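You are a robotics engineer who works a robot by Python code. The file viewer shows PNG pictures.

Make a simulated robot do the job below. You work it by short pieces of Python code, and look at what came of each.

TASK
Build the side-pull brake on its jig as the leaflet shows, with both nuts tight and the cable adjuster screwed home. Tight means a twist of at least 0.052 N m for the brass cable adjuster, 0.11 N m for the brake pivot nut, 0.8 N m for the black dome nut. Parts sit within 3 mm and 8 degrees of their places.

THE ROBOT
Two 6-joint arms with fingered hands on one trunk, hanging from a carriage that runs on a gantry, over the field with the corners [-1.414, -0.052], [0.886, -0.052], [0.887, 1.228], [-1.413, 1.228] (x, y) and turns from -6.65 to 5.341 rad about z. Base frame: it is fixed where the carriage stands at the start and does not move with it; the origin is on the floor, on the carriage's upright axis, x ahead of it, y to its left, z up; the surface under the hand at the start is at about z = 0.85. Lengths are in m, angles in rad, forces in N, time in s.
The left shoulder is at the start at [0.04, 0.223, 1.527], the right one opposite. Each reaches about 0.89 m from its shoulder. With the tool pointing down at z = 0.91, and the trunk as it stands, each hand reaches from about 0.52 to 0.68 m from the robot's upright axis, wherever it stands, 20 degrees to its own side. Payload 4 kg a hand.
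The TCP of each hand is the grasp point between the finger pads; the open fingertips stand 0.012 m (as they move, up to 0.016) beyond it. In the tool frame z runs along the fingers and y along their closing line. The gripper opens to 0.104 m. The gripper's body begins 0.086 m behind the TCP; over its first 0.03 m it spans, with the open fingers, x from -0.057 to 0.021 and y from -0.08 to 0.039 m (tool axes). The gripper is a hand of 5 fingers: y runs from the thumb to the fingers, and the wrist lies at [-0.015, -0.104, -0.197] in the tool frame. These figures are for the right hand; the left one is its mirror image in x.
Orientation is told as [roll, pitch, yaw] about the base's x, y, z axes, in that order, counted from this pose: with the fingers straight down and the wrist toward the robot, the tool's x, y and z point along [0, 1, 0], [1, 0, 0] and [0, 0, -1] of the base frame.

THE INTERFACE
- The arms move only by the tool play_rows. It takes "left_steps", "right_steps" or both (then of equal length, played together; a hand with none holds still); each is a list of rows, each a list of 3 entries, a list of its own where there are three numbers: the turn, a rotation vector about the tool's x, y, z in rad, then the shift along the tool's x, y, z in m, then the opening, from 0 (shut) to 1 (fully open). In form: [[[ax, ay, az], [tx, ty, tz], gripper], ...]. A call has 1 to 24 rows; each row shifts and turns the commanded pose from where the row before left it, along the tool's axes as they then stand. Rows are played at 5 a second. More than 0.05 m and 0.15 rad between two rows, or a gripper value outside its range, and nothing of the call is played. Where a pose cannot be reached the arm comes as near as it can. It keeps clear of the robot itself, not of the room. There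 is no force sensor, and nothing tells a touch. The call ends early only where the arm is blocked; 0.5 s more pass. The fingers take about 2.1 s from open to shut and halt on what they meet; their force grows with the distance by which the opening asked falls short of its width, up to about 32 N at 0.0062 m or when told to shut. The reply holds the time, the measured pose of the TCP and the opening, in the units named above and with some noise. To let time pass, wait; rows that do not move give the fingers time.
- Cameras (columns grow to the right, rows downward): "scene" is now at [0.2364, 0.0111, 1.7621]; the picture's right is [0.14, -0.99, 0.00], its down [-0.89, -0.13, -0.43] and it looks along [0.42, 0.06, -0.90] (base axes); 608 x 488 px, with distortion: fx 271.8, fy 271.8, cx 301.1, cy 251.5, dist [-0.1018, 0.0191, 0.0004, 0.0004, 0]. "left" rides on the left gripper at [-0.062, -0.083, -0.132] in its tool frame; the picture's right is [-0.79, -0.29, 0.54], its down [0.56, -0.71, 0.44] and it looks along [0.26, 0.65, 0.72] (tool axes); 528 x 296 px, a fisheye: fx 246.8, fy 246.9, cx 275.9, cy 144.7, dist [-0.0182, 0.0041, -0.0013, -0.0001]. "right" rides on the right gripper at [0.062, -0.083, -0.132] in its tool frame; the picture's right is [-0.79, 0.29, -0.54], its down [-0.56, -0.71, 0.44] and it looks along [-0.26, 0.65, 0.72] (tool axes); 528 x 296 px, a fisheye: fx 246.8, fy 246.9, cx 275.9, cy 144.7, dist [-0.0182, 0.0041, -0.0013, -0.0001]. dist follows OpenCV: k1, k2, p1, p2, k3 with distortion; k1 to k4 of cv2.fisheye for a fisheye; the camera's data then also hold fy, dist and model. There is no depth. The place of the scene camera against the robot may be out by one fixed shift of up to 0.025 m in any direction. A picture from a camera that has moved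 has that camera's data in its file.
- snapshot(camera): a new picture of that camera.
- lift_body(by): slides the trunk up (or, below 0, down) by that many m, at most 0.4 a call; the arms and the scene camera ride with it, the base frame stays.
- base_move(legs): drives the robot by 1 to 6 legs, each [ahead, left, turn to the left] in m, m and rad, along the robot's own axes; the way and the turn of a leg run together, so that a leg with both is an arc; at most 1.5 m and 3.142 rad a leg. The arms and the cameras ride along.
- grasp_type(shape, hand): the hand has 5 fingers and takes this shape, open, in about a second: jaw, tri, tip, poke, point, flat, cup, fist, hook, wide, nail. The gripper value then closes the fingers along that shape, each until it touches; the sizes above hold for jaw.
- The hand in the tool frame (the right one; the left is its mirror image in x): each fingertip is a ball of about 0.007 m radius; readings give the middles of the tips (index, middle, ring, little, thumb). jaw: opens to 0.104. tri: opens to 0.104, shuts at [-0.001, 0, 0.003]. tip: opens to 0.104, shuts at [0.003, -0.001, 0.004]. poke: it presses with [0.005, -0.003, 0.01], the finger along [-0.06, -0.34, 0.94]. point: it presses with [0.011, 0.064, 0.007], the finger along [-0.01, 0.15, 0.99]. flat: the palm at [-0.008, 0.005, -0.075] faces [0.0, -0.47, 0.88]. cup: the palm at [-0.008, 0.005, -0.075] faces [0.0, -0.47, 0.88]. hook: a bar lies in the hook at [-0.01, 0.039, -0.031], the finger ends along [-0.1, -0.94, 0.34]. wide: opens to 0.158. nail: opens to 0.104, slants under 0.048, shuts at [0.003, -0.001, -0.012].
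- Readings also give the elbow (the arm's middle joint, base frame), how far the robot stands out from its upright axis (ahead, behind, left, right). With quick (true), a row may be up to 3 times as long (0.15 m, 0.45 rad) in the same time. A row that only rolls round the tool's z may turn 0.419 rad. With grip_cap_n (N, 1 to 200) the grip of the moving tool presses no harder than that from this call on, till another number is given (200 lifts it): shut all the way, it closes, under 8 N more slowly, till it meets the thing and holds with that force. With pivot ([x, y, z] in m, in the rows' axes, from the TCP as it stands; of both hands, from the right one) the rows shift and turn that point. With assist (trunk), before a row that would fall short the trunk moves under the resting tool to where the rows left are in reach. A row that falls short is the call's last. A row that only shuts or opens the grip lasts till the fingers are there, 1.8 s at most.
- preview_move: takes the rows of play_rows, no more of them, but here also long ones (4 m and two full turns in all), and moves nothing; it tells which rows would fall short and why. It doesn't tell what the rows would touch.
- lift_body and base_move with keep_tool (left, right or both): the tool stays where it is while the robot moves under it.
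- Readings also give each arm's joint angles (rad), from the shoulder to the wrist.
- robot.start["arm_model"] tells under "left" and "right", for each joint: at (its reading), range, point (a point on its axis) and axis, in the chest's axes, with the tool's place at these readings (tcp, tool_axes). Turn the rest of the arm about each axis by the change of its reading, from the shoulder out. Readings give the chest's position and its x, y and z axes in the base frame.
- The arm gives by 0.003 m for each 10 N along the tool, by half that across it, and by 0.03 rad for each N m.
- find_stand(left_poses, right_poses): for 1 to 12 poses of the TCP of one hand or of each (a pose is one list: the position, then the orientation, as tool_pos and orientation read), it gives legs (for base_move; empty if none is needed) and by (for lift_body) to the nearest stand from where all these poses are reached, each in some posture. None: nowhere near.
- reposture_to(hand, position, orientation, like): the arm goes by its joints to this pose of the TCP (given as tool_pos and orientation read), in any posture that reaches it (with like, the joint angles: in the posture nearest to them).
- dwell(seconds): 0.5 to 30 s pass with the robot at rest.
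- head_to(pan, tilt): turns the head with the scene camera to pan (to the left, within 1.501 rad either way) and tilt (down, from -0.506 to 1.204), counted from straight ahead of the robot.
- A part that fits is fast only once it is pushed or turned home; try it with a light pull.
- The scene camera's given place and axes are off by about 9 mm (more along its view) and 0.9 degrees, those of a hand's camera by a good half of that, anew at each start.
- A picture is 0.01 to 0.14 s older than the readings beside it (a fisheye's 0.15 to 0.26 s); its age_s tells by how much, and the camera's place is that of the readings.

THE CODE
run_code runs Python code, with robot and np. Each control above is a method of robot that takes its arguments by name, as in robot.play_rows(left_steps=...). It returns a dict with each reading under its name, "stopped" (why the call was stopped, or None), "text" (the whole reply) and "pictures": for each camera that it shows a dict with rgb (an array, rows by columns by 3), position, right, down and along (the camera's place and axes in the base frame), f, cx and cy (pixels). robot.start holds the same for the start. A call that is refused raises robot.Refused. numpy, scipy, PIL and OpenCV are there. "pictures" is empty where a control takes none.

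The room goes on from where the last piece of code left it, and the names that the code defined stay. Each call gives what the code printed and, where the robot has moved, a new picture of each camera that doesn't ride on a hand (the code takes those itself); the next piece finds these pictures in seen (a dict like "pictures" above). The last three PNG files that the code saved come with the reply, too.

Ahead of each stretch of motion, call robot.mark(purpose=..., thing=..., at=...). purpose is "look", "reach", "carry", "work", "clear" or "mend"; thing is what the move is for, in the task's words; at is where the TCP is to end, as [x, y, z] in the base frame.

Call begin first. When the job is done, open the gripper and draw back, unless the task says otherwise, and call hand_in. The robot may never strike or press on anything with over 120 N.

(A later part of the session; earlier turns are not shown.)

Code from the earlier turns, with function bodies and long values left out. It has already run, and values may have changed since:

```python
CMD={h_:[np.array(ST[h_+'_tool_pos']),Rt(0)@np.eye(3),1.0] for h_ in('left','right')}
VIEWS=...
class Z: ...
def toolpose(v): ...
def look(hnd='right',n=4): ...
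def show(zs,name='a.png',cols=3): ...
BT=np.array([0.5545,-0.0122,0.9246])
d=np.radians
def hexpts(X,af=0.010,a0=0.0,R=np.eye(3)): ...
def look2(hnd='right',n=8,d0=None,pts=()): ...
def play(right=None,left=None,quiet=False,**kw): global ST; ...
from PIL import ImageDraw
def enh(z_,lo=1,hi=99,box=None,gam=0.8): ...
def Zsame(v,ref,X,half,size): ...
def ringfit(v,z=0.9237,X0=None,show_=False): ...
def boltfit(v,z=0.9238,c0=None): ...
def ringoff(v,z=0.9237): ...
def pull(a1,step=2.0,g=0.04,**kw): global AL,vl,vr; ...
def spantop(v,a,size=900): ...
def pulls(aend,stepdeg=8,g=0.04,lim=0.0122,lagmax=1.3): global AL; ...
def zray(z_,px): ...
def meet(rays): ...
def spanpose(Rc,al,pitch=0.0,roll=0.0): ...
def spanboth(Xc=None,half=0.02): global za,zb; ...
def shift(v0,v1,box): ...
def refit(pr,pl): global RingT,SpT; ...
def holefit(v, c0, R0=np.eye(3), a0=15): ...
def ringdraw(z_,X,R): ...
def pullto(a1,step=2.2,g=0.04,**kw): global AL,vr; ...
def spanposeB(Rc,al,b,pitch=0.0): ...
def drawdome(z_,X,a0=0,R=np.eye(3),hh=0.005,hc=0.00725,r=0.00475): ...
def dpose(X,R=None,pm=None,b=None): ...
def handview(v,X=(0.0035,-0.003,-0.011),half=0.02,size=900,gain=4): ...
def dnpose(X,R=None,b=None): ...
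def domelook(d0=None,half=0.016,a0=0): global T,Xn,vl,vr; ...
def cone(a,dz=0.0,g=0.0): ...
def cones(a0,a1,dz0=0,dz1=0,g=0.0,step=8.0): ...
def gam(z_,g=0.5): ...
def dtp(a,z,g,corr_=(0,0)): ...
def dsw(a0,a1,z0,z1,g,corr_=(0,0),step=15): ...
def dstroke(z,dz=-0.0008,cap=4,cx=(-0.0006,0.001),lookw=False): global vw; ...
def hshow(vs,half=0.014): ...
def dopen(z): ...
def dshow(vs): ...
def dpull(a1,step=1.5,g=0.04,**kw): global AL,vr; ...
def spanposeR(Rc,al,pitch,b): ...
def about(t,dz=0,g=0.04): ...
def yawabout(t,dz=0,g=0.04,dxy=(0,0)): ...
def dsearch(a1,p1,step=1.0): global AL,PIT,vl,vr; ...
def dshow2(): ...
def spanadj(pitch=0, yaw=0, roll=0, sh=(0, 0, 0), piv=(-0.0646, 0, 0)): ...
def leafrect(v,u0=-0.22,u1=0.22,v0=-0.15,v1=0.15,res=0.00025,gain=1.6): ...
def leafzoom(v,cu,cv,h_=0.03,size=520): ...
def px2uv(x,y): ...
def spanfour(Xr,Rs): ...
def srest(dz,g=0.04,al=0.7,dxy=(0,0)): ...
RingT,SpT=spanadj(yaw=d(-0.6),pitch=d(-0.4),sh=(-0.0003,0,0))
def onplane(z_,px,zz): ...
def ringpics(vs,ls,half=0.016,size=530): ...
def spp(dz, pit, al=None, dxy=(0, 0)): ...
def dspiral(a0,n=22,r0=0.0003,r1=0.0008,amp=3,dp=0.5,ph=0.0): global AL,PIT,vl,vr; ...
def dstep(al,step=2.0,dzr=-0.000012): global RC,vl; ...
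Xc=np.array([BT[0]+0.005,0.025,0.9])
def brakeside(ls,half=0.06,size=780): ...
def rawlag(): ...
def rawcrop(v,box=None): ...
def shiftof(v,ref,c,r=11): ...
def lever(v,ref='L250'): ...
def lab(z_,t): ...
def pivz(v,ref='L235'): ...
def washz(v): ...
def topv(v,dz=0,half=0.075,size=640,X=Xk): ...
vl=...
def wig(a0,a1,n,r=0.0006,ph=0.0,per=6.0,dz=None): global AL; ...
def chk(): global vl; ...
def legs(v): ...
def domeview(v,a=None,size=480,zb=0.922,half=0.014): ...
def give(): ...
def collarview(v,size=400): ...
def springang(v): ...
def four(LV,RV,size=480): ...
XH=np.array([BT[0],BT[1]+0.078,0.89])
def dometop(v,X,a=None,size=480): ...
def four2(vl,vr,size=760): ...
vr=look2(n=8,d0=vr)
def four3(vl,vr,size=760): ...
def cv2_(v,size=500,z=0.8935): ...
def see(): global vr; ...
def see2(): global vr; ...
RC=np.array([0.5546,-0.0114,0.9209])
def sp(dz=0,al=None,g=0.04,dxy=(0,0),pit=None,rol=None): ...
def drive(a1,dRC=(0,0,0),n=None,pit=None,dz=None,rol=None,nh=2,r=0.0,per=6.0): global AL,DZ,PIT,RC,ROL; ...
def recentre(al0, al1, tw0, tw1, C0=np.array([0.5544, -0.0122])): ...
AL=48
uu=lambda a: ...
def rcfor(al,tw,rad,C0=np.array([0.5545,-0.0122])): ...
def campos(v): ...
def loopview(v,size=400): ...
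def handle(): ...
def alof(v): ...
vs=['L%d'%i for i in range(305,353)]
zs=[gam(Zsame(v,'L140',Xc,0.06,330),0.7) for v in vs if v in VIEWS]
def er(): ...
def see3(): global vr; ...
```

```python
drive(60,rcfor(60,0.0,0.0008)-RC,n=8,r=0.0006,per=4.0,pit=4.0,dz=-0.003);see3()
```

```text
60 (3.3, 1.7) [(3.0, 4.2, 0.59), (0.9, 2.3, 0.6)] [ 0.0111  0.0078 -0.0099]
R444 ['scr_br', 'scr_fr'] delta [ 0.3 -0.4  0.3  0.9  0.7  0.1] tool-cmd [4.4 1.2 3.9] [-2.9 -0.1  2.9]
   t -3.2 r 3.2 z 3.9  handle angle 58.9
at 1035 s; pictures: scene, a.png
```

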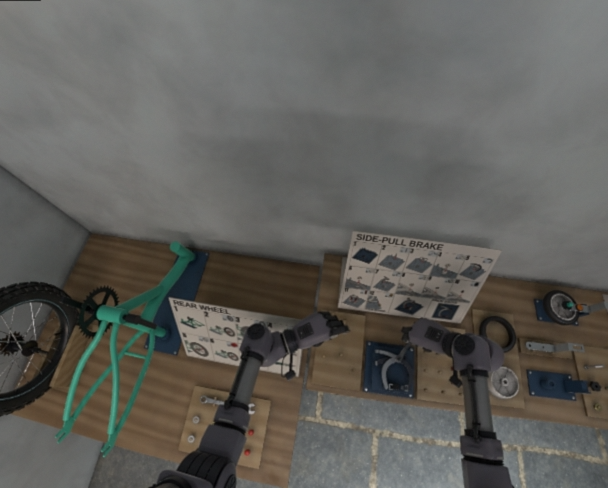

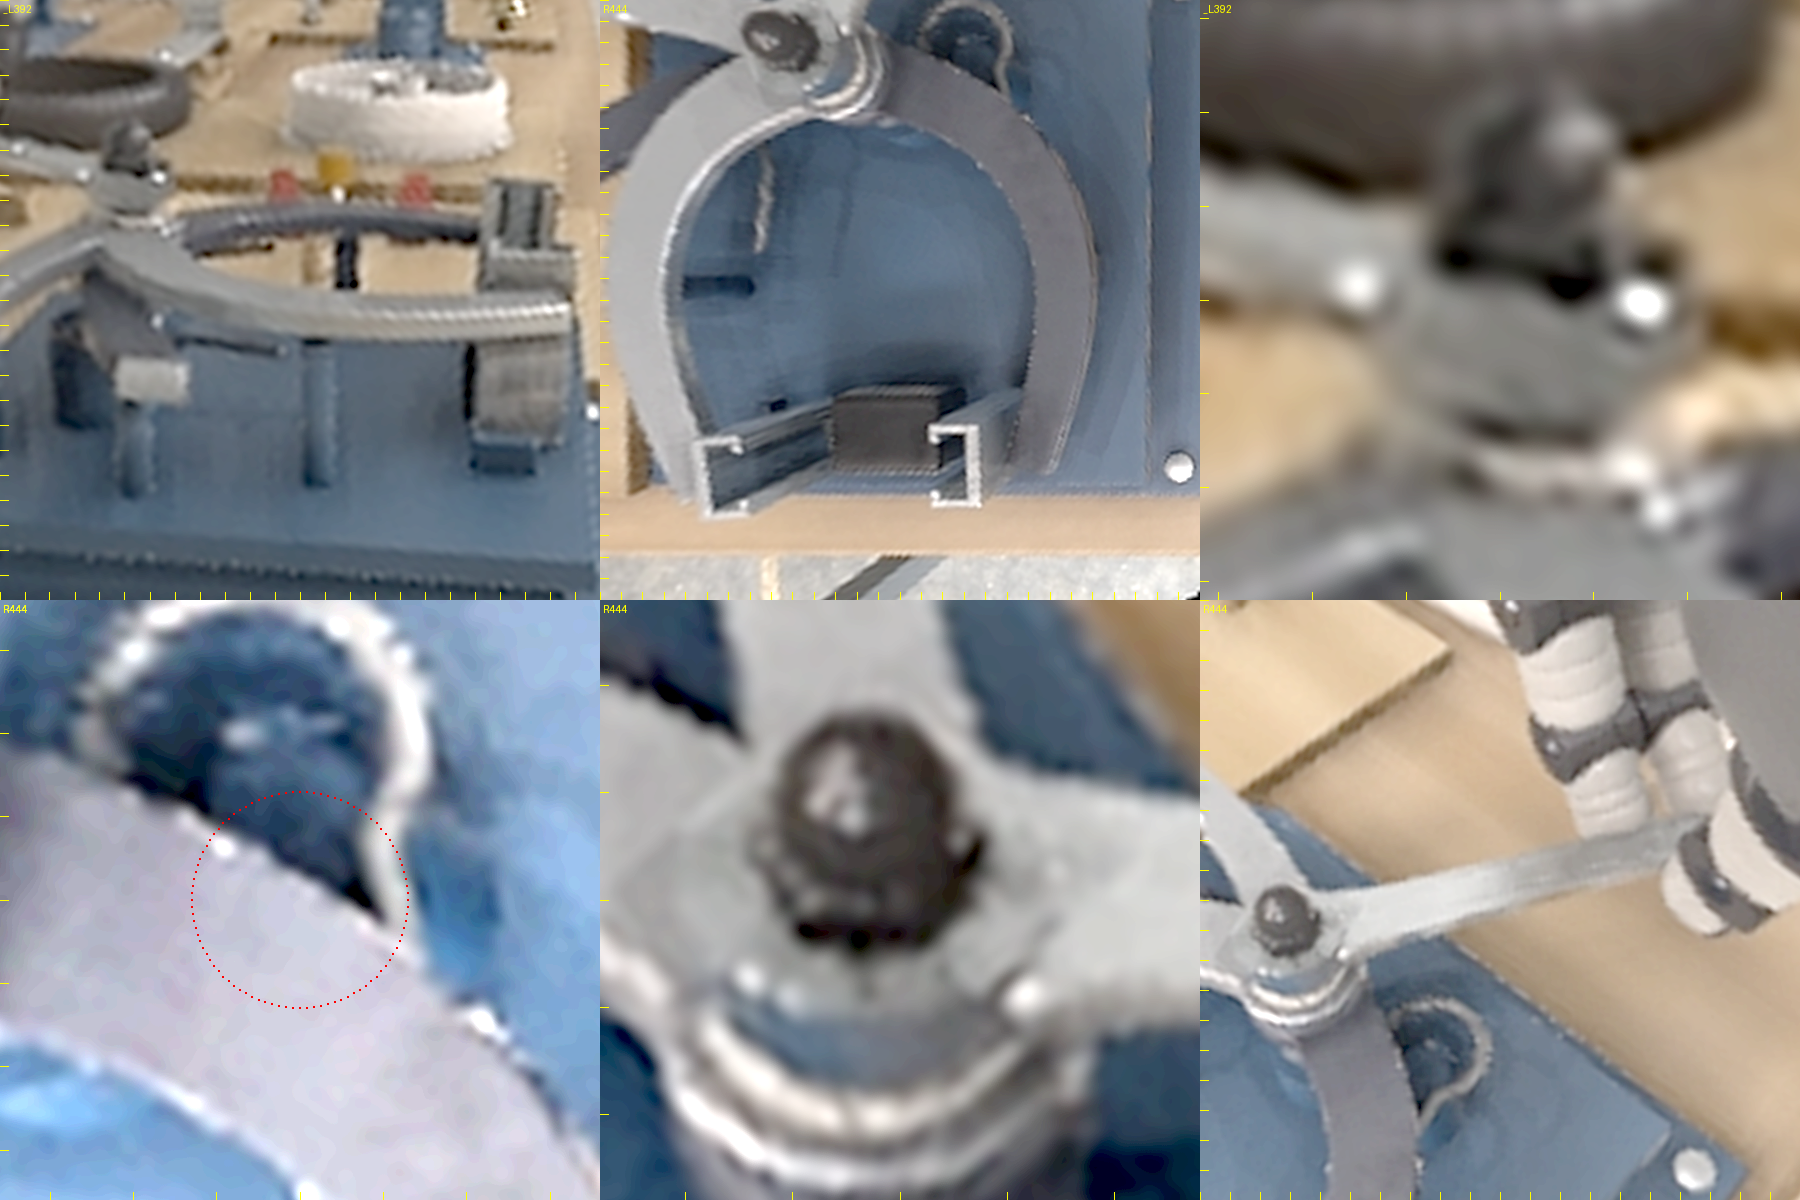

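```python
robot.mark(purpose='clear',thing='spanner off the nuts',at=list(sp(0.012,54)[0]))
RC=rcfor(55,0,0.0003)
seq=[(-0.003,57,3.5),(-0.003,54,3),(-0.0025,56,2.5),(-0.0018,53,2.2),(-0.001,56,2),(-0.0002,53,2),(0.0006,55.5,2),(0.0014,54,2)]
play(right=[sp(z_,a,pit=d(p_)) for z_,a,p_ in seq]+[sp(0.0014,54,pit=d(2))]*2,quiet=True);AL=54;DZ=0.0014;PIT=d(2);see3()
```

```text
54 (-4.6, -1.5) [(-2.0, 0.1, 0.42), (-1.2, 3.4, 0.52)] [ 0.0109  0.0085 -0.0103]
R445 ['scr_br', 'scr_fr'] delta [ 0.2 -0.   0.4  0.1  0.5 -0.4] tool-cmd [3.6 1.4 4.2] [-4.7  1.5  1.4]
   t -2.1 r 3.2 z 4.2  handle angle 52.0
at 1037 s; pictures: scene, a.png
```

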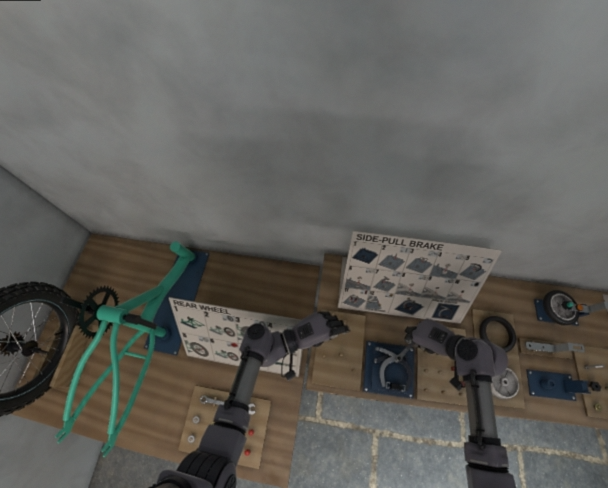

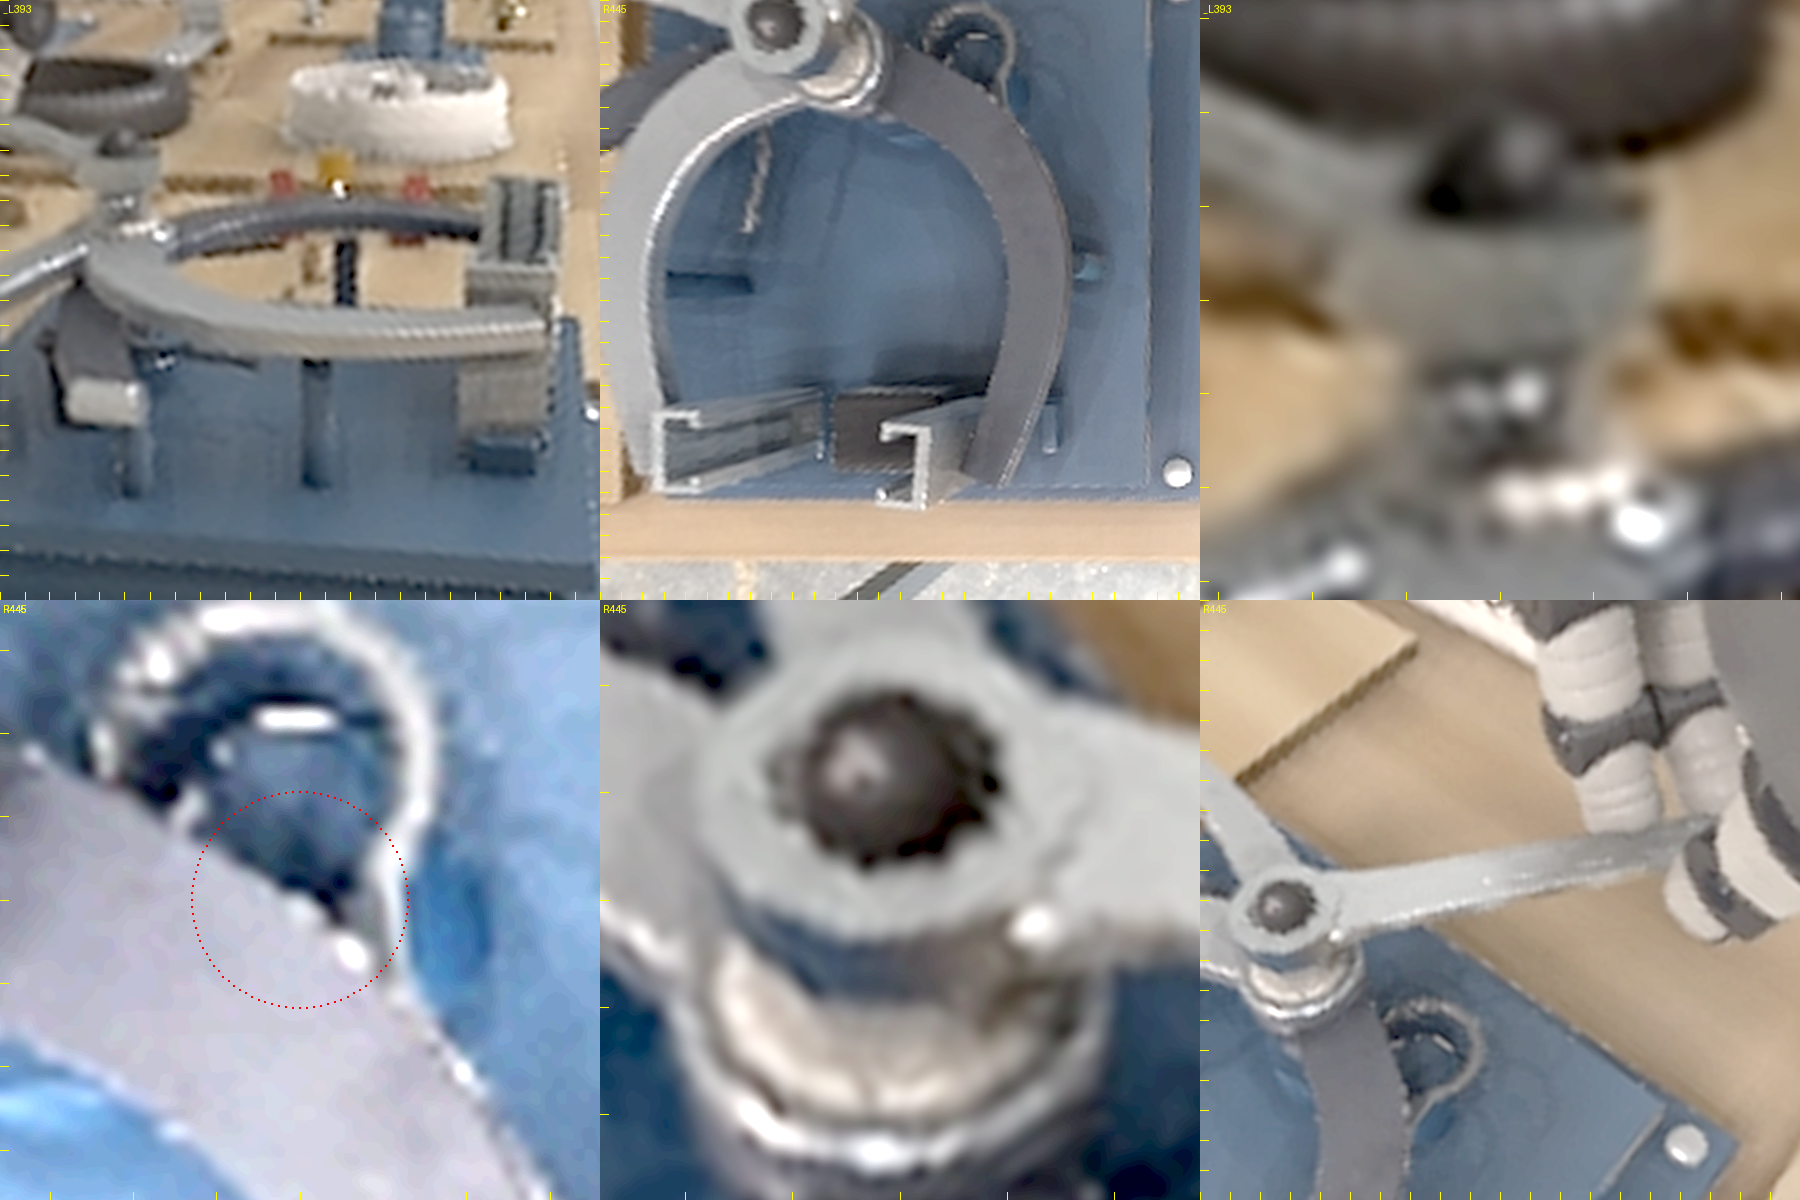

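```python
for i in list(range(225,250))+list(range(368,446)):
    v='R%d'%i
    if v not in VIEWS:continue
    p=VIEWS[v][1];a=alof(v);pm=p['meas'];pp,RR=toolpose(v)
    e=(pp-p['cmd'][0])*1000;t=np.array([-np.sin(d(a)),np.cos(d(a))]);u=np.array([np.cos(d(a)),np.sin(d(a))])
    em=(np.array(pm[0])-p['cmd'][0])*1000
    tp_=np.array(p['tips'])[[0,1,4],1]*1000
    print(v,'al %.0f z %.4f t %.1f (%.1f) r %.1f z %.1f'%(a,pp[2],e[:2]@t,em[:2]@t,e[:2]@u,e[2]),tp_.round(1))
```

```text
R225 al -14 z 0.8549 t -1.7 (-1.0) r 3.2 z -1.3 [  6.9  -4.1 -14.4]
R226 al -4 z 0.9253 t -0.3 (1.4) r 4.0 z -2.1 [  6.9  -4.2 -13.8]
R227 al -4 z 0.9239 t -0.8 (0.2) r 3.9 z -1.5 [  6.9  -4.2 -13.8]
R228 al -4 z 0.9202 t -1.6 (-0.2) r 3.9 z -0.7 [  6.9  -4.2 -13.7]
R229 al -4 z 0.9198 t -2.4 (-1.0) r 3.7 z -0.3 [  7.2  -4.2 -13.7]
R230 al -4 z 0.9198 t -2.4 (-1.0) r 3.7 z -0.3 [  7.2  -4.2 -13.7]
R231 al -4 z 0.9190 t -2.1 (-1.1) r 3.4 z 0.2 [  6.2  -4.2 -14.4]
R232 al 108 z 0.9191 t -1.9 (-2.7) r 1.1 z -0.1 [  4.9  -4.2 -14.7]
R233 al 108 z 0.9191 t -2.0 (-2.7) r 1.1 z -0.1 [  4.9  -4.2 -14.7]
R234 al 108 z 0.9189 t -0.7 (-1.9) r -0.3 z 0.5 [  6.   -4.2 -13.4]
R235 al 108 z 0.9199 t -1.7 (-2.7) r -1.3 z 1.0 [ 13.1  -4.  -16.2]
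R236 al 108 z 0.9398 t -2.7 (-4.6) r -0.2 z -1.2 [ 20.2  -3.8 -22.4]
R237 al 8 z 0.9495 t -2.4 (-2.4) r 3.5 z -1.7 [ 22.1  22.8 -23.4]
R238 al 133 z 0.9302 t -2.0 (-2.8) r -1.1 z -1.7 [ 15.9  16.5 -16.3]
R239 al 133 z 0.9294 t -1.6 (-1.2) r -0.8 z -2.9 [ 10.1  10.2 -10.8]
R240 al -17 z 0.9306 t -0.3 (-0.6) r 4.5 z -1.2 [  9.8   8.8 -10.3]
R241 al 133 z 0.9304 t -2.7 (-1.8) r -1.0 z -2.2 [ 15.8  15.9 -15.5]
R242 al 133 z 0.9300 t -3.4 (-3.1) r -0.4 z -2.2 [ 16.2  16.7 -17.7]
R243 al 133 z 0.9289 t -2.5 (-2.1) r -0.8 z -2.9 [ 9.9  8.6 -9.7]
R244 al 103 z 0.9306 t 0.2 (-3.4) r 0.1 z -1.4 [ 9.9  8.2 -9.6]
R245 al 58 z 0.9296 t -1.9 (-2.9) r 2.7 z -2.7 [ 8.6  8.2 -9.2]
R246 al -17 z 0.9302 t 2.8 (2.1) r 5.7 z -2.6 [ 9.9  8.2 -8.6]
R247 al -17 z 0.9308 t 0.3 (0.5) r 5.0 z -2.0 [ 16.   16.6 -16.3]
R248 al -12 z 0.9569 t 0.4 (1.3) r 4.4 z 0.6 [ 19.   18.6 -20.1]
R249 al -8 z 0.8889 t -1.3 (-1.4) r 5.4 z 0.6 [ 18.3  18.3 -17.6]
R368 al 29 z 0.9514 t -2.5 (-2.4) r 3.3 z 3.7 [11.   9.  -9.4]
R369 al 28 z 0.9393 t -2.3 (-2.3) r 4.0 z 3.1 [11.   9.  -9.4]
R370 al 28 z 0.9338 t -2.9 (-3.5) r 4.1 z 4.6 [11.   9.  -9.4]
R371 al 28 z 0.9283 t -2.7 (-4.0) r 4.4 z 5.1 [11.   9.1 -9.4]
R372 al 36 z 0.9265 t -3.9 (-4.2) r 3.8 z 3.4 [11.1  9.1 -9.4]
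R373 al 42 z 0.9263 t -3.5 (-4.7) r 3.4 z 3.3 [11.3  9.1 -9.4]
R374 al 45 z 0.9247 t -3.8 (-5.4) r 3.7 z 3.6 [11.3  9.1 -9.8]
R375 al 40 z 0.9256 t -3.5 (-3.8) r 4.0 z 4.0 [11.3  9.1 -8.8]
R376 al 49 z 0.9249 t -3.3 (-5.0) r 2.7 z 3.4 [11.3  9.1 -8.8]
R377 al 68 z 0.9241 t -3.5 (-4.9) r 3.1 z 2.8 [11.1  8.2 -9.9]
R378 al 62 z 0.9250 t -4.0 (-4.6) r 2.6 z 3.6 [ 11.1   8.1 -10.3]
R379 al 62 z 0.9206 t -3.6 (-4.7) r 1.4 z 3.2 [11.1  9.5 -9. ]
R380 al 44 z 0.9244 t -4.2 (-6.1) r 4.0 z 3.7 [11.1  9.5 -9. ]
R381 al 35 z 0.9243 t -3.8 (-3.9) r 3.9 z 3.4 [11.6  9.8 -9. ]
R382 al 31 z 0.9242 t -3.6 (-2.8) r 3.7 z 3.3 [11.6  9.8 -9. ]
R383 al 28 z 0.9240 t -4.1 (-4.4) r 3.9 z 3.1 [11.6  9.8 -9. ]
R384 al 25 z 0.9243 t -3.1 (-3.9) r 4.4 z 3.4 [11.6  9.8 -9. ]
R385 al 22 z 0.9248 t -3.3 (-3.4) r 4.6 z 3.9 [11.6  9.8 -9. ]
R386 al 19 z 0.9243 t -3.7 (-4.0) r 4.9 z 3.3 [ 11.1   9.2 -10.3]
R387 al 14 z 0.9247 t -2.9 (-3.6) r 5.0 z 3.6 [ 11.1   9.2 -10.3]
R388 al 9 z 0.9235 t -3.2 (-2.4) r 4.8 z 2.2 [ 11.1   9.2 -10.3]
R389 al 4 z 0.9247 t -2.4 (-1.9) r 4.6 z 3.4 [ 11.1   9.2 -10.3]
R390 al -1 z 0.9242 t -1.9 (-2.6) r 3.4 z 2.8 [ 11.1   9.2 -10.3]
R391 al -9 z 0.9245 t -2.7 (-2.2) r 4.0 z 2.9 [11.1  8.7 -9.3]
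R392 al -17 z 0.9250 t -1.7 (-1.7) r 4.0 z 3.3 [11.1  8.7 -9.3]
R393 al -24 z 0.9251 t -1.1 (-0.4) r 3.9 z 3.3 [11.1  8.7 -9.3]
R394 al -30 z 0.9240 t -1.6 (-0.4) r 3.9 z 2.1 [11.1  8.7 -9.5]
R395 al -35 z 0.9252 t -0.8 (1.0) r 3.5 z 3.3 [11.1  8.7 -9.5]
R396 al -39 z 0.9256 t -0.8 (0.4) r 3.7 z 3.8 [11.1  8.7 -8.7]
R397 al -43 z 0.9256 t -0.6 (0.9) r 3.5 z 3.8 [11.1  8.7 -8.7]
R398 al -46 z 0.9261 t 0.6 (2.7) r 2.9 z 4.3 [11.1  8.7 -8.7]
R399 al -38 z 0.9262 t -0.4 (2.3) r 4.2 z 2.1 [11.2  8.7 -8.7]
R400 al -33 z 0.9275 t -0.2 (1.2) r 3.8 z 2.4 [11.2  8.7 -8.7]
R401 al -31 z 0.9278 t -0.2 (1.4) r 4.3 z 2.7 [11.2  8.7 -9.3]
R402 al -29 z 0.9277 t -0.2 (1.4) r 4.4 z 2.6 [11.2  8.7 -9.3]
R403 al -27 z 0.9282 t -0.1 (1.2) r 3.7 z 3.1 [11.2  8.7 -9.3]
R404 al -29 z 0.9283 t -0.4 (0.5) r 3.8 z 2.7 [11.2  8.7 -9.3]
R405 al -19 z 0.9285 t -0.1 (1.4) r 4.3 z 3.0 [ 11.2   8.7 -10.3]
R406 al -14 z 0.9280 t 0.0 (0.5) r 3.9 z 2.5 [11.2  7.4 -8.5]
R407 al -9 z 0.9283 t -0.8 (-0.4) r 4.2 z 2.9 [11.2  7.4 -8.5]
R408 al -6 z 0.9287 t -1.2 (-1.2) r 3.4 z 3.4 [11.2  7.4 -8.5]
R409 al -3 z 0.9301 t -1.4 (-1.7) r 3.5 z 4.9 [11.2  7.4 -9.2]
R410 al 0 z 0.9285 t -1.0 (-0.7) r 3.4 z 3.3 [ 11.2   7.4 -10. ]
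R411 al -17 z 0.9293 t -0.3 (-0.0) r 4.1 z 3.8 [11.2  7.4 -9.2]
R412 al -17 z 0.9279 t -1.3 (-1.0) r 4.0 z 2.4 [11.5  7.4 -9.2]
R413 al -22 z 0.9284 t -0.1 (1.3) r 4.2 z 2.8 [12.   8.9 -9.2]
R414 al -24 z 0.9292 t -0.4 (1.3) r 4.0 z 3.6 [11.1  8.9 -9.2]
R415 al -24 z 0.9292 t -0.4 (1.3) r 4.0 z 3.6 [11.1  8.9 -9.2]
R416 al -27 z 0.9278 t -0.8 (1.0) r 4.5 z 2.2 [11.1  8.9 -9.2]
R417 al -12 z 0.9279 t -1.4 (-1.1) r 4.1 z 2.4 [11.1  8.9 -9.2]
R418 al -5 z 0.9271 t -1.1 (-0.8) r 2.9 z 1.8 [11.1  8.1 -9.2]
R419 al -1 z 0.9279 t -0.7 (-1.1) r 2.3 z 2.7 [11.3  8.1 -8.9]
R420 al -1 z 0.9278 t -0.6 (-1.1) r 2.2 z 2.6 [11.3  8.1 -8.9]
R421 al 4 z 0.9285 t -1.8 (-2.0) r 3.2 z 3.4 [12.1  8.1 -8.9]
R422 al -12 z 0.9278 t -0.8 (0.1) r 3.2 z 2.8 [10.9  9.  -8.8]
R423 al -11 z 0.9243 t -0.8 (0.8) r 3.8 z 2.9 [10.9  9.  -8.4]
R424 al -20 z 0.9252 t -0.6 (0.5) r 3.6 z 2.7 [ 11.3   8.5 -10.4]
R425 al -6 z 0.9253 t -1.2 (-0.3) r 3.5 z 3.7 [ 11.2   8.5 -10.4]
R426 al 3 z 0.9253 t -0.1 (0.4) r 3.2 z 3.8 [ 11.2   8.2 -10.4]
R427 al 10 z 0.9237 t -1.6 (-1.1) r 4.1 z 3.3 [13.1  8.2 -9.2]
R428 al 11 z 0.9235 t -1.1 (-1.1) r 3.6 z 3.1 [13.1  7.8 -9.2]
R429 al 14 z 0.9231 t -1.5 (-1.8) r 3.6 z 2.7 [13.1  7.8 -9.2]
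R430 al 26 z 0.9234 t -1.9 (-1.9) r 3.4 z 3.3 [12.4  7.8 -9.5]
R431 al 45 z 0.9234 t -2.3 (-3.6) r 2.5 z 3.4 [12.4  8.1 -9.5]
R432 al 62 z 0.9237 t -2.5 (-3.7) r 1.3 z 3.8 [ 11.9   8.1 -10. ]
R433 al 48 z 0.9247 t -2.2 (-3.5) r 2.5 z 3.9 [10.9  9.5 -9.4]
R434 al 48 z 0.9269 t -3.0 (-4.7) r 2.9 z 3.9 [10.9  9.5 -9.4]
R435 al 63 z 0.9274 t -1.8 (-3.1) r 1.2 z 4.6 [10.9  7.2 -9.8]
R436 al 68 z 0.9276 t -2.5 (-2.7) r -0.3 z 4.9 [11.8  7.2 -9.8]
R437 al 58 z 0.9267 t -3.8 (-5.0) r 1.1 z 5.3 [ 11.5   7.2 -10.3]
R438 al 72 z 0.9270 t -1.4 (-2.9) r -1.2 z 5.8 [ 12.7   6.7 -10.7]
R439 al 60 z 0.9251 t -2.5 (-4.7) r 2.0 z 4.2 [10.5  8.9 -8.9]
R440 al 75 z 0.9259 t -1.2 (-2.1) r -0.6 z 5.3 [ 12.    6.7 -10.6]
R441 al 56 z 0.9258 t -2.7 (-3.6) r 2.8 z 4.8 [10.5  9.3 -8.7]
R442 al 77 z 0.9262 t -1.6 (-3.6) r -0.3 z 5.6 [ 12.2   7.8 -10. ]
R443 al 63 z 0.9243 t -3.0 (-4.9) r 2.2 z 4.2 [12.1  7.8 -9.9]
R444 al 60 z 0.9283 t -3.2 (-3.8) r 3.2 z 3.9 [11.1  7.8 -9.9]
R445 al 54 z 0.9330 t -2.1 (-3.5) r 3.2 z 4.2 [ 10.9   8.5 -10.3]
at 1037 s; pictures: none, as the robot has not moved
```

```python
drive(64,rcfor(64,0.001,0.0003)-RC,n=5,pit=2,dz=0.001);chk()
play(right=[sp(z_,a) for z_,a in ((0.002,63.5),(0.003,63),(0.004,62.5),(0.005,62.5),(0.0065,62.5))]+[sp(0.0065,62.5)]*2,quiet=True);AL=62.5;DZ=0.0065;see3()
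```

```text
64 (-2.5, -1.1) [(2.1, 4.1, 0.49), (-0.5, 2.1, 0.54)] [ 0.0109  0.0085 -0.01  ]
62.5 (-2.7, -1.2) [(3.0, 4.5, 0.46), (-0.4, 3.6, 0.58)] [ 0.0109  0.0085 -0.01  ]
R446 ['scr_br', 'scr_fr'] delta [ 0.1 -0.4  0.   1.   0.2 -0.3] tool-cmd [5.1 1.7 3.5] [-0.6 -0.4  7.1]
   t -3.8 r 3.9 z 3.5  handle angle 61.0
at 1040 s; pictures: scene, a.png
```

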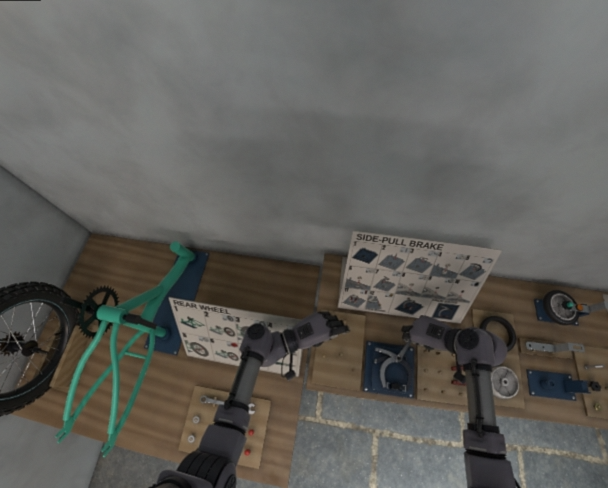

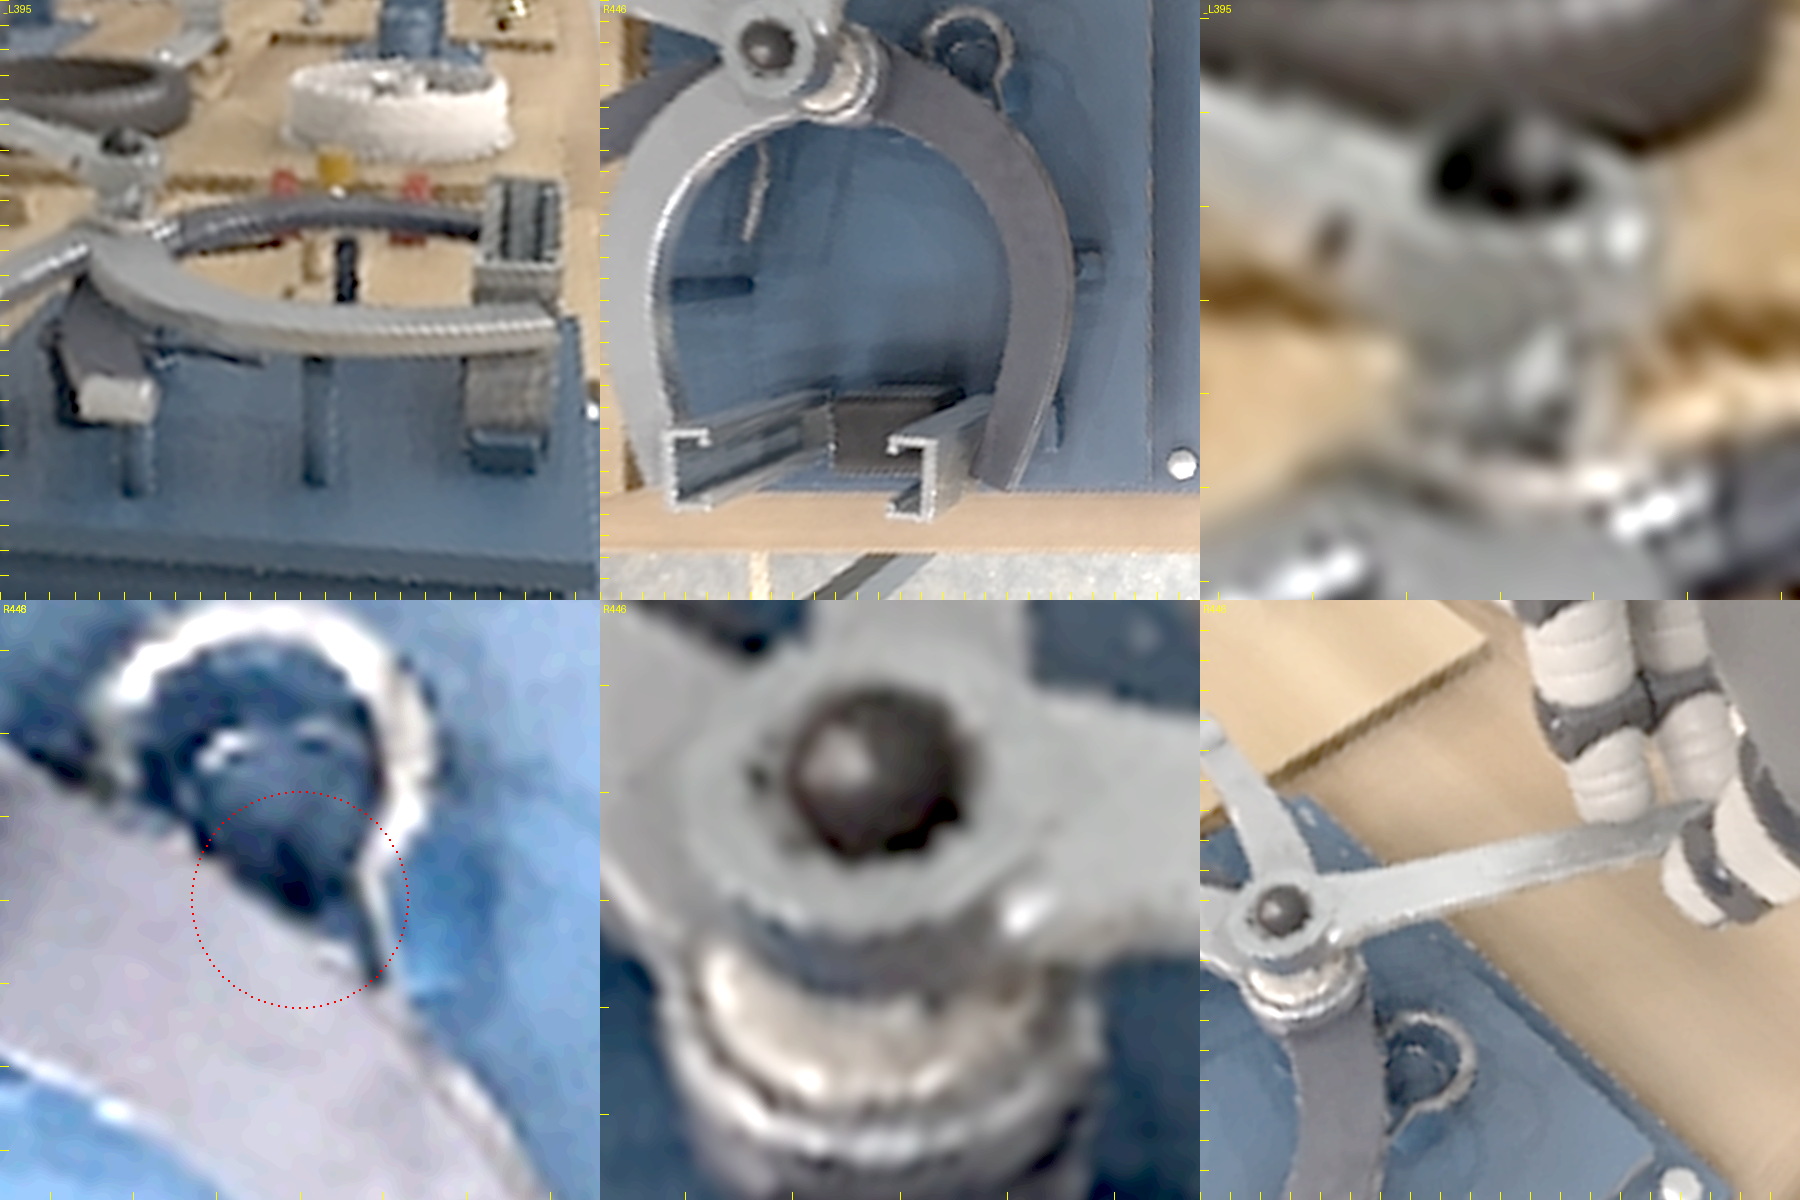

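```python
seq=[(0.0045,61,1),(0.0028,59.5,0),(0.0015,58,-1),(0.0012,59,-2),(0.0015,57,-3),(0.0022,58.5,-3.5),(0.003,57,-3.5),(0.004,58,-3.5)]
RC=rcfor(58,0,0.0)
play(right=[sp(z_,a,pit=d(p_)) for z_,a,p_ in seq]+[sp(0.004,58,pit=d(-3.5))]*2,quiet=True);AL=58;DZ=0.004;PIT=d(-3.5);see3()
```

```text
58 (-3.8, -0.6) [(3.0, 0.3, 0.73), (0.7, -0.8, 0.7)] [ 0.0109  0.0085 -0.0086]
R447 ['scr_br', 'scr_fr'] delta [-0.2  0.4 -0.1 -0.8 -0.4 -0.4] tool-cmd [4.2 0.3 4.3] [-2.3 -4.   6.1]
   t -3.4 r 2.5 z 4.3  handle angle 57.1
at 1042 s; pictures: scene, a.png
```

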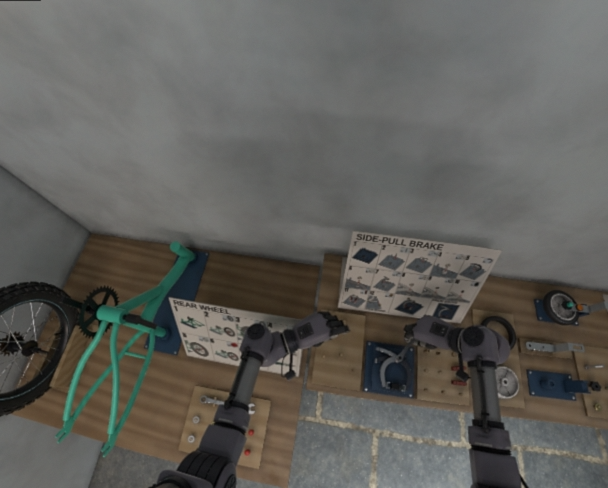

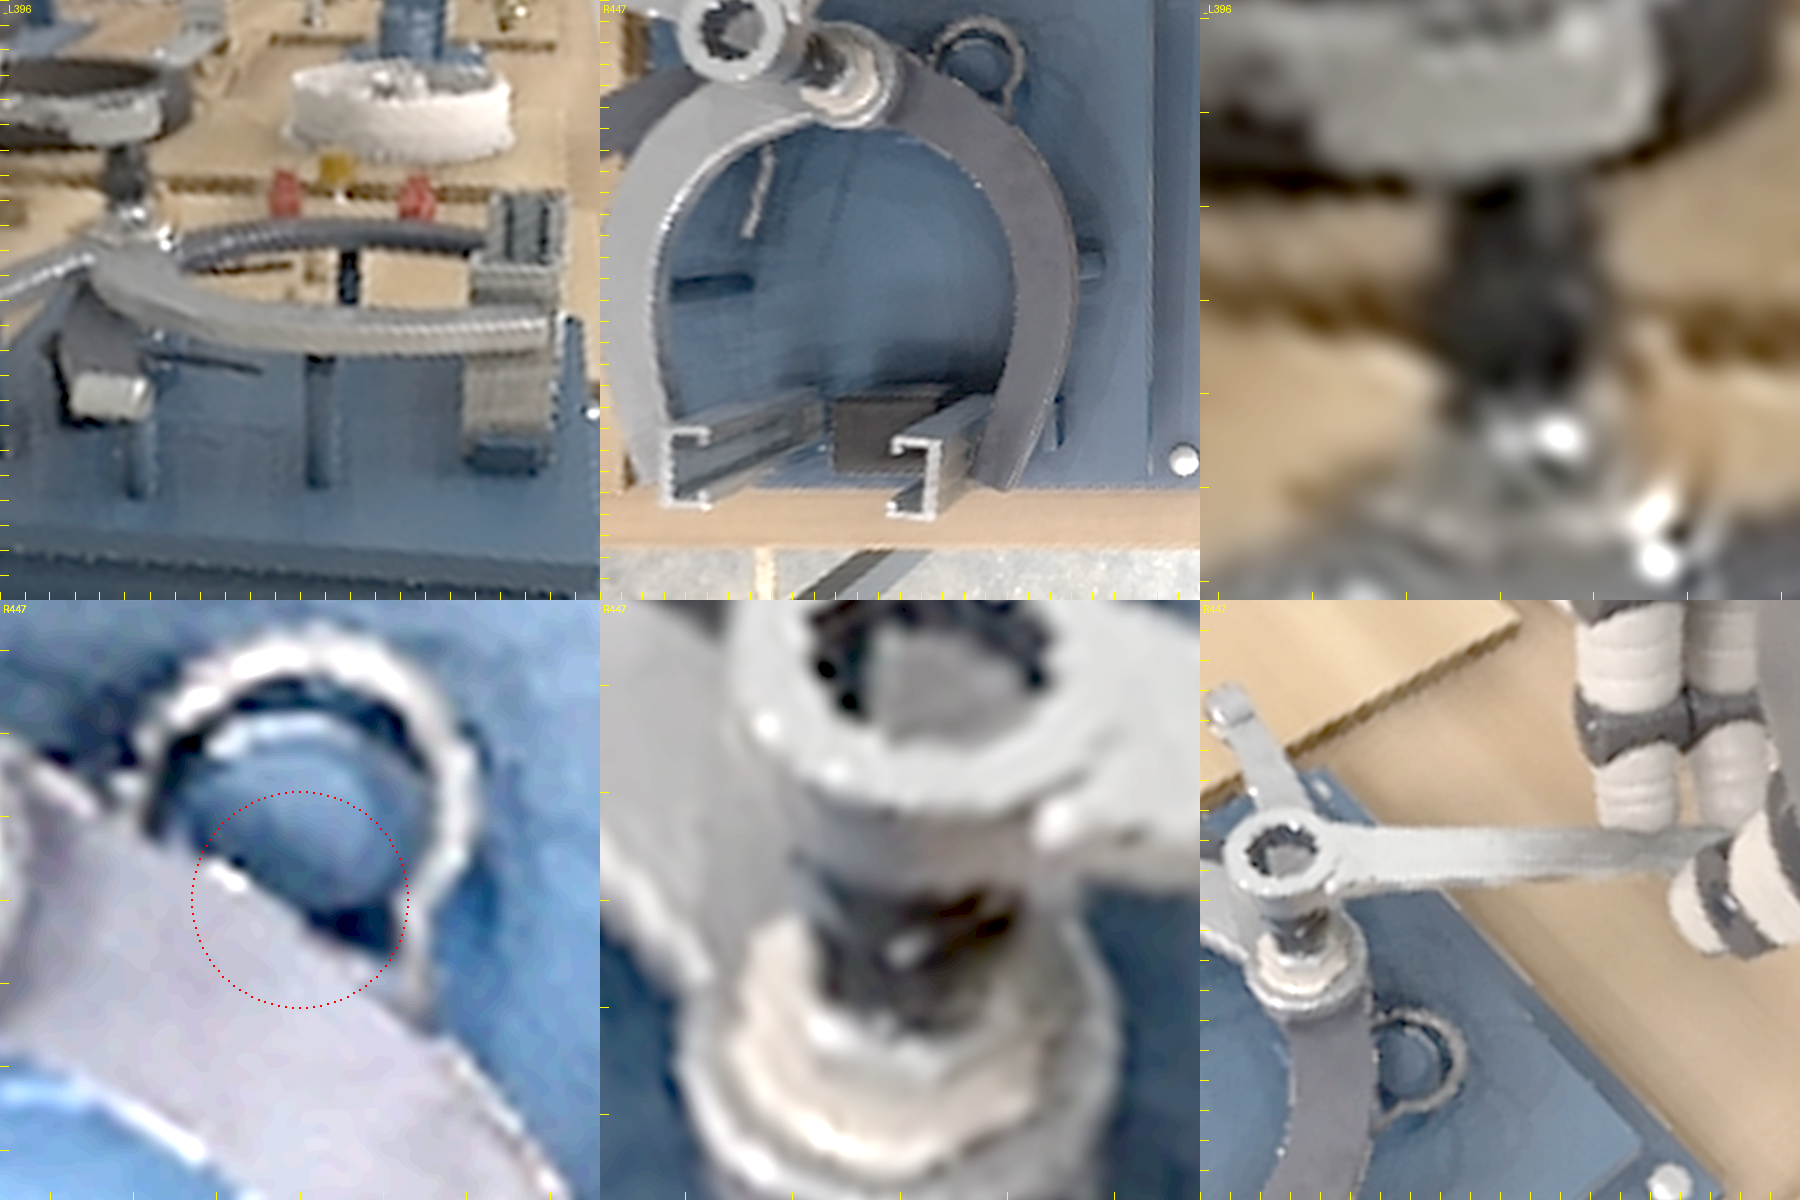

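```python
vr=look2(n=20);vl=look('left',16)
pp,RR=toolpose(vr);Xr=pp+RR@RingT;Rs=RR@SpT;print(Xr,np.degrees(np.arctan2(Rs[1,0],Rs[0,0])),Rs[:,2]);spanfour(Xr,Rs)
```

```text
R448 ['scr_br', 'scr_fr'] delta [-0.2  0.4 -0.1 -0.8 -0.4 -0.4] tool-cmd [4.2 0.3 4.3] [-2.3 -4.   6.1]
[ 0.5549 -0.012   0.9348] 58.34290904354749 [-0.031  -0.0536  0.9981]
at 1042 s; pictures: a.png
```

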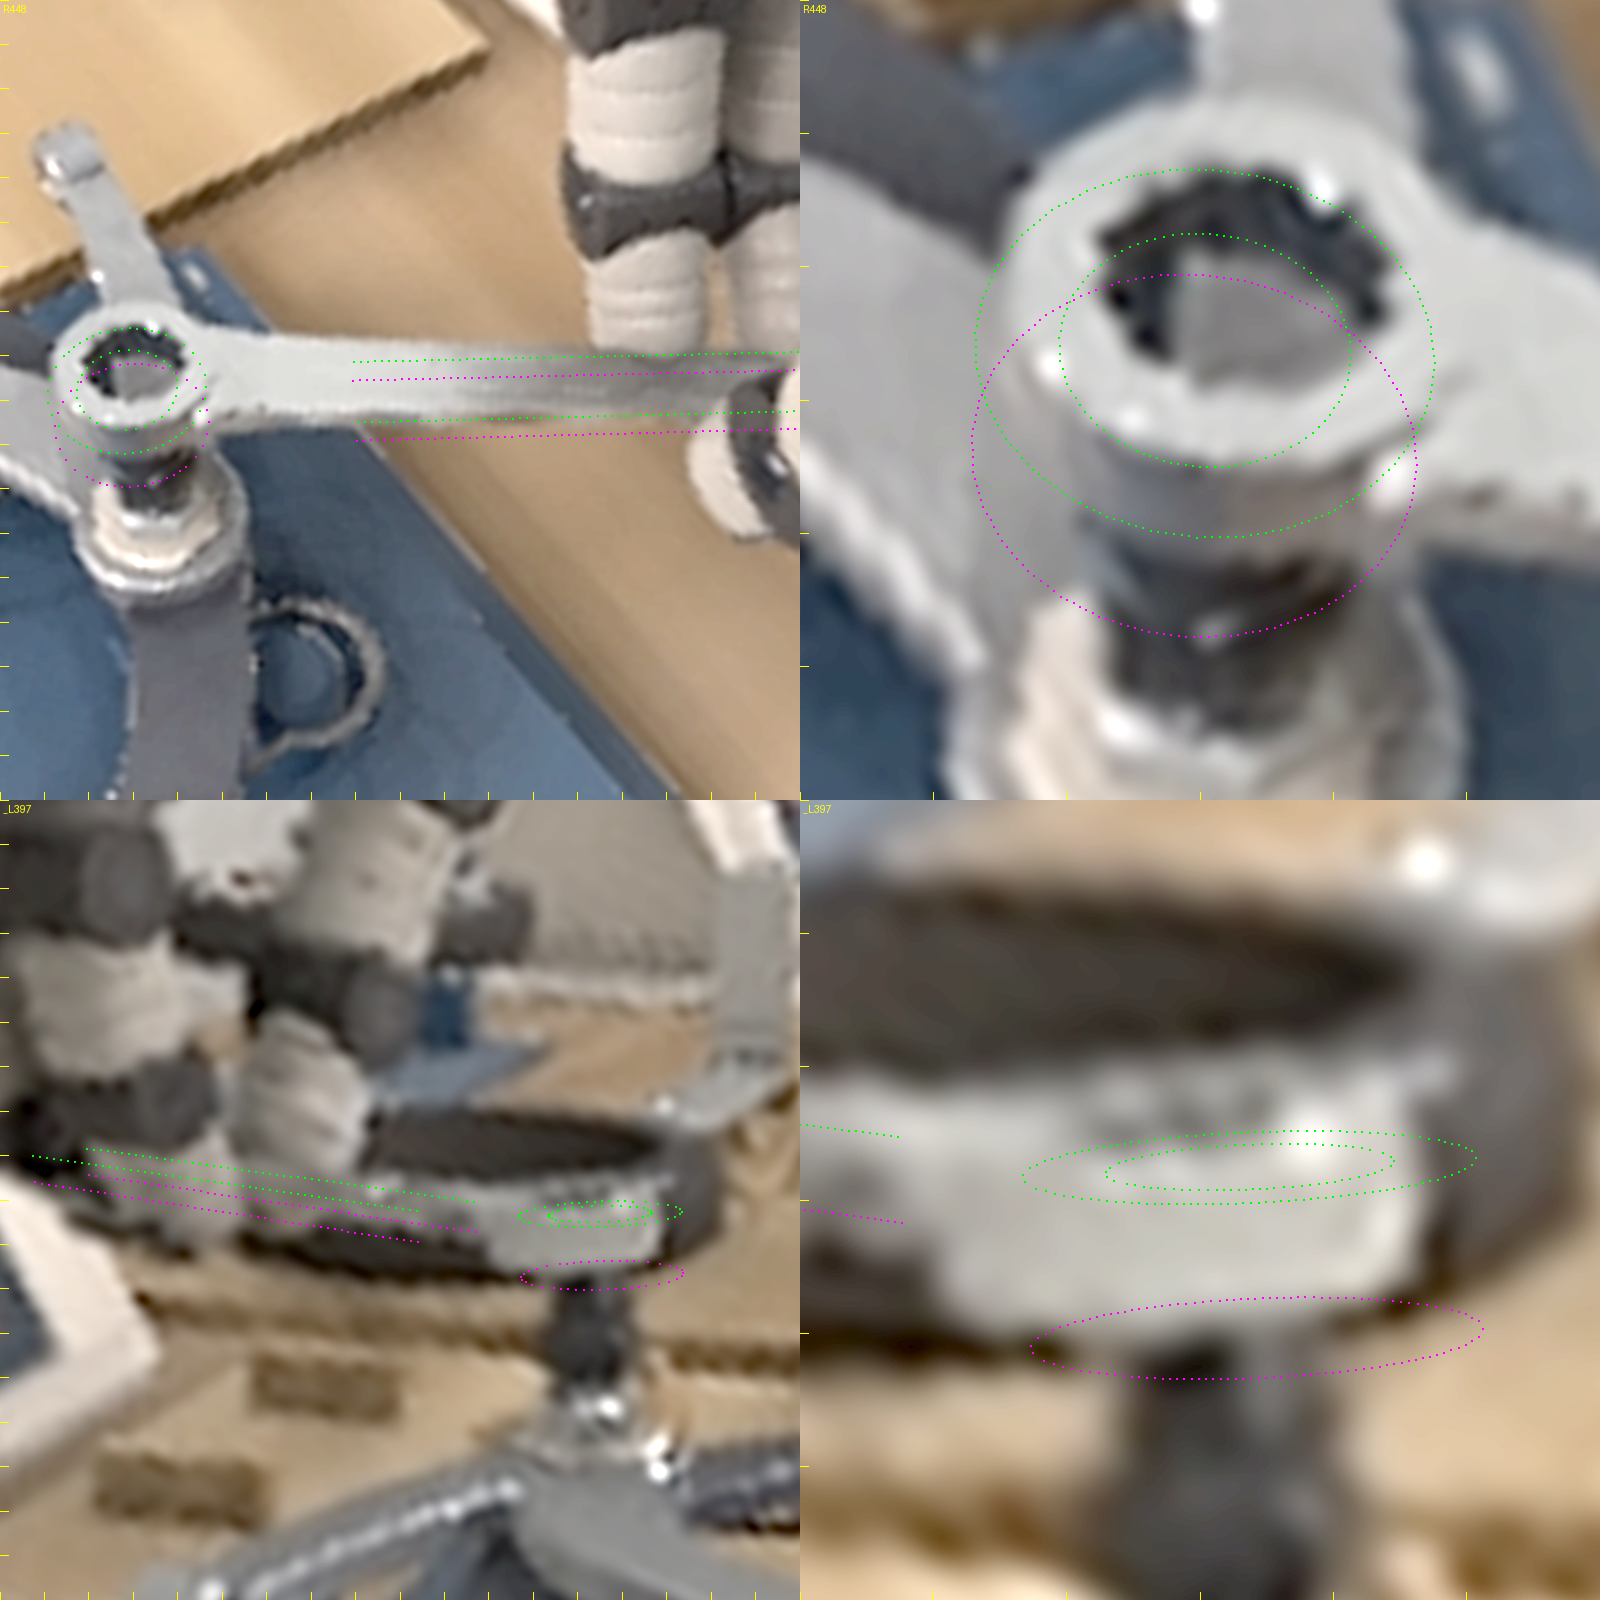

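```python
RT_,ST_=spanadj(pitch=d(-2.2),yaw=d(-1.3),sh=(-0.0012,0,0));Xr=pp+RR@RT_;Rs=RR@ST_;print(Xr,np.degrees(np.arctan2(Rs[1,0],Rs[0,0])),Rs[:,2])
TL=np.array([-0.0003,0.0011,-0.002])
spanfour(Xr,Rs)
zs=[]
for a in (40,50,60):
    z_=enh(Z(vr,[BT[0],BT[1],0.917],0.012,'side',500),0.5,99.5,gam=0.8);z_.d=ImageDraw.Draw(z_.im)
    for zz,cl in ((0.913,(255,0,255)),(0.918,(0,255,0)),(0.9198,(255,0,0))):z_.line(hexpts([BT[0],BT[1],zz],0.010,d(a-30)),cl)
    lab(z_,str(a));zs.append(z_)
zs.append(enh(Z(vr,[BT[0],BT[1],0.917],0.012,'side',500),0.5,99.5,gam=0.8))
for a in (40,50,60):
    z_=enh(Zsame(vl,'L140',[BT[0],BT[1]+0.001,0.919],0.012,500),0.5,99.5,gam=0.8);z_.d=ImageDraw.Draw(z_.im)
    for zz,cl in ((0.913,(255,0,255)),(0.918,(0,255,0)),(0.9198,(255,0,0))):z_.line(hexpts([BT[0],BT[1]+0.0011,zz],0.010,d(a-30)),cl)
    lab(z_,str(a));zs.append(z_)
zs.append(enh(Zsame(vl,'L140',[BT[0],BT[1]+0.001,0.919],0.012,500),0.5,99.5,gam=0.8))
show(zs,name='b.png',cols=4)
```

```text
[ 0.5554 -0.014   0.9372] 57.03334355867502 [-0.0518 -0.0858  0.995 ]
at 1042 s; pictures: a.png, b.png
```

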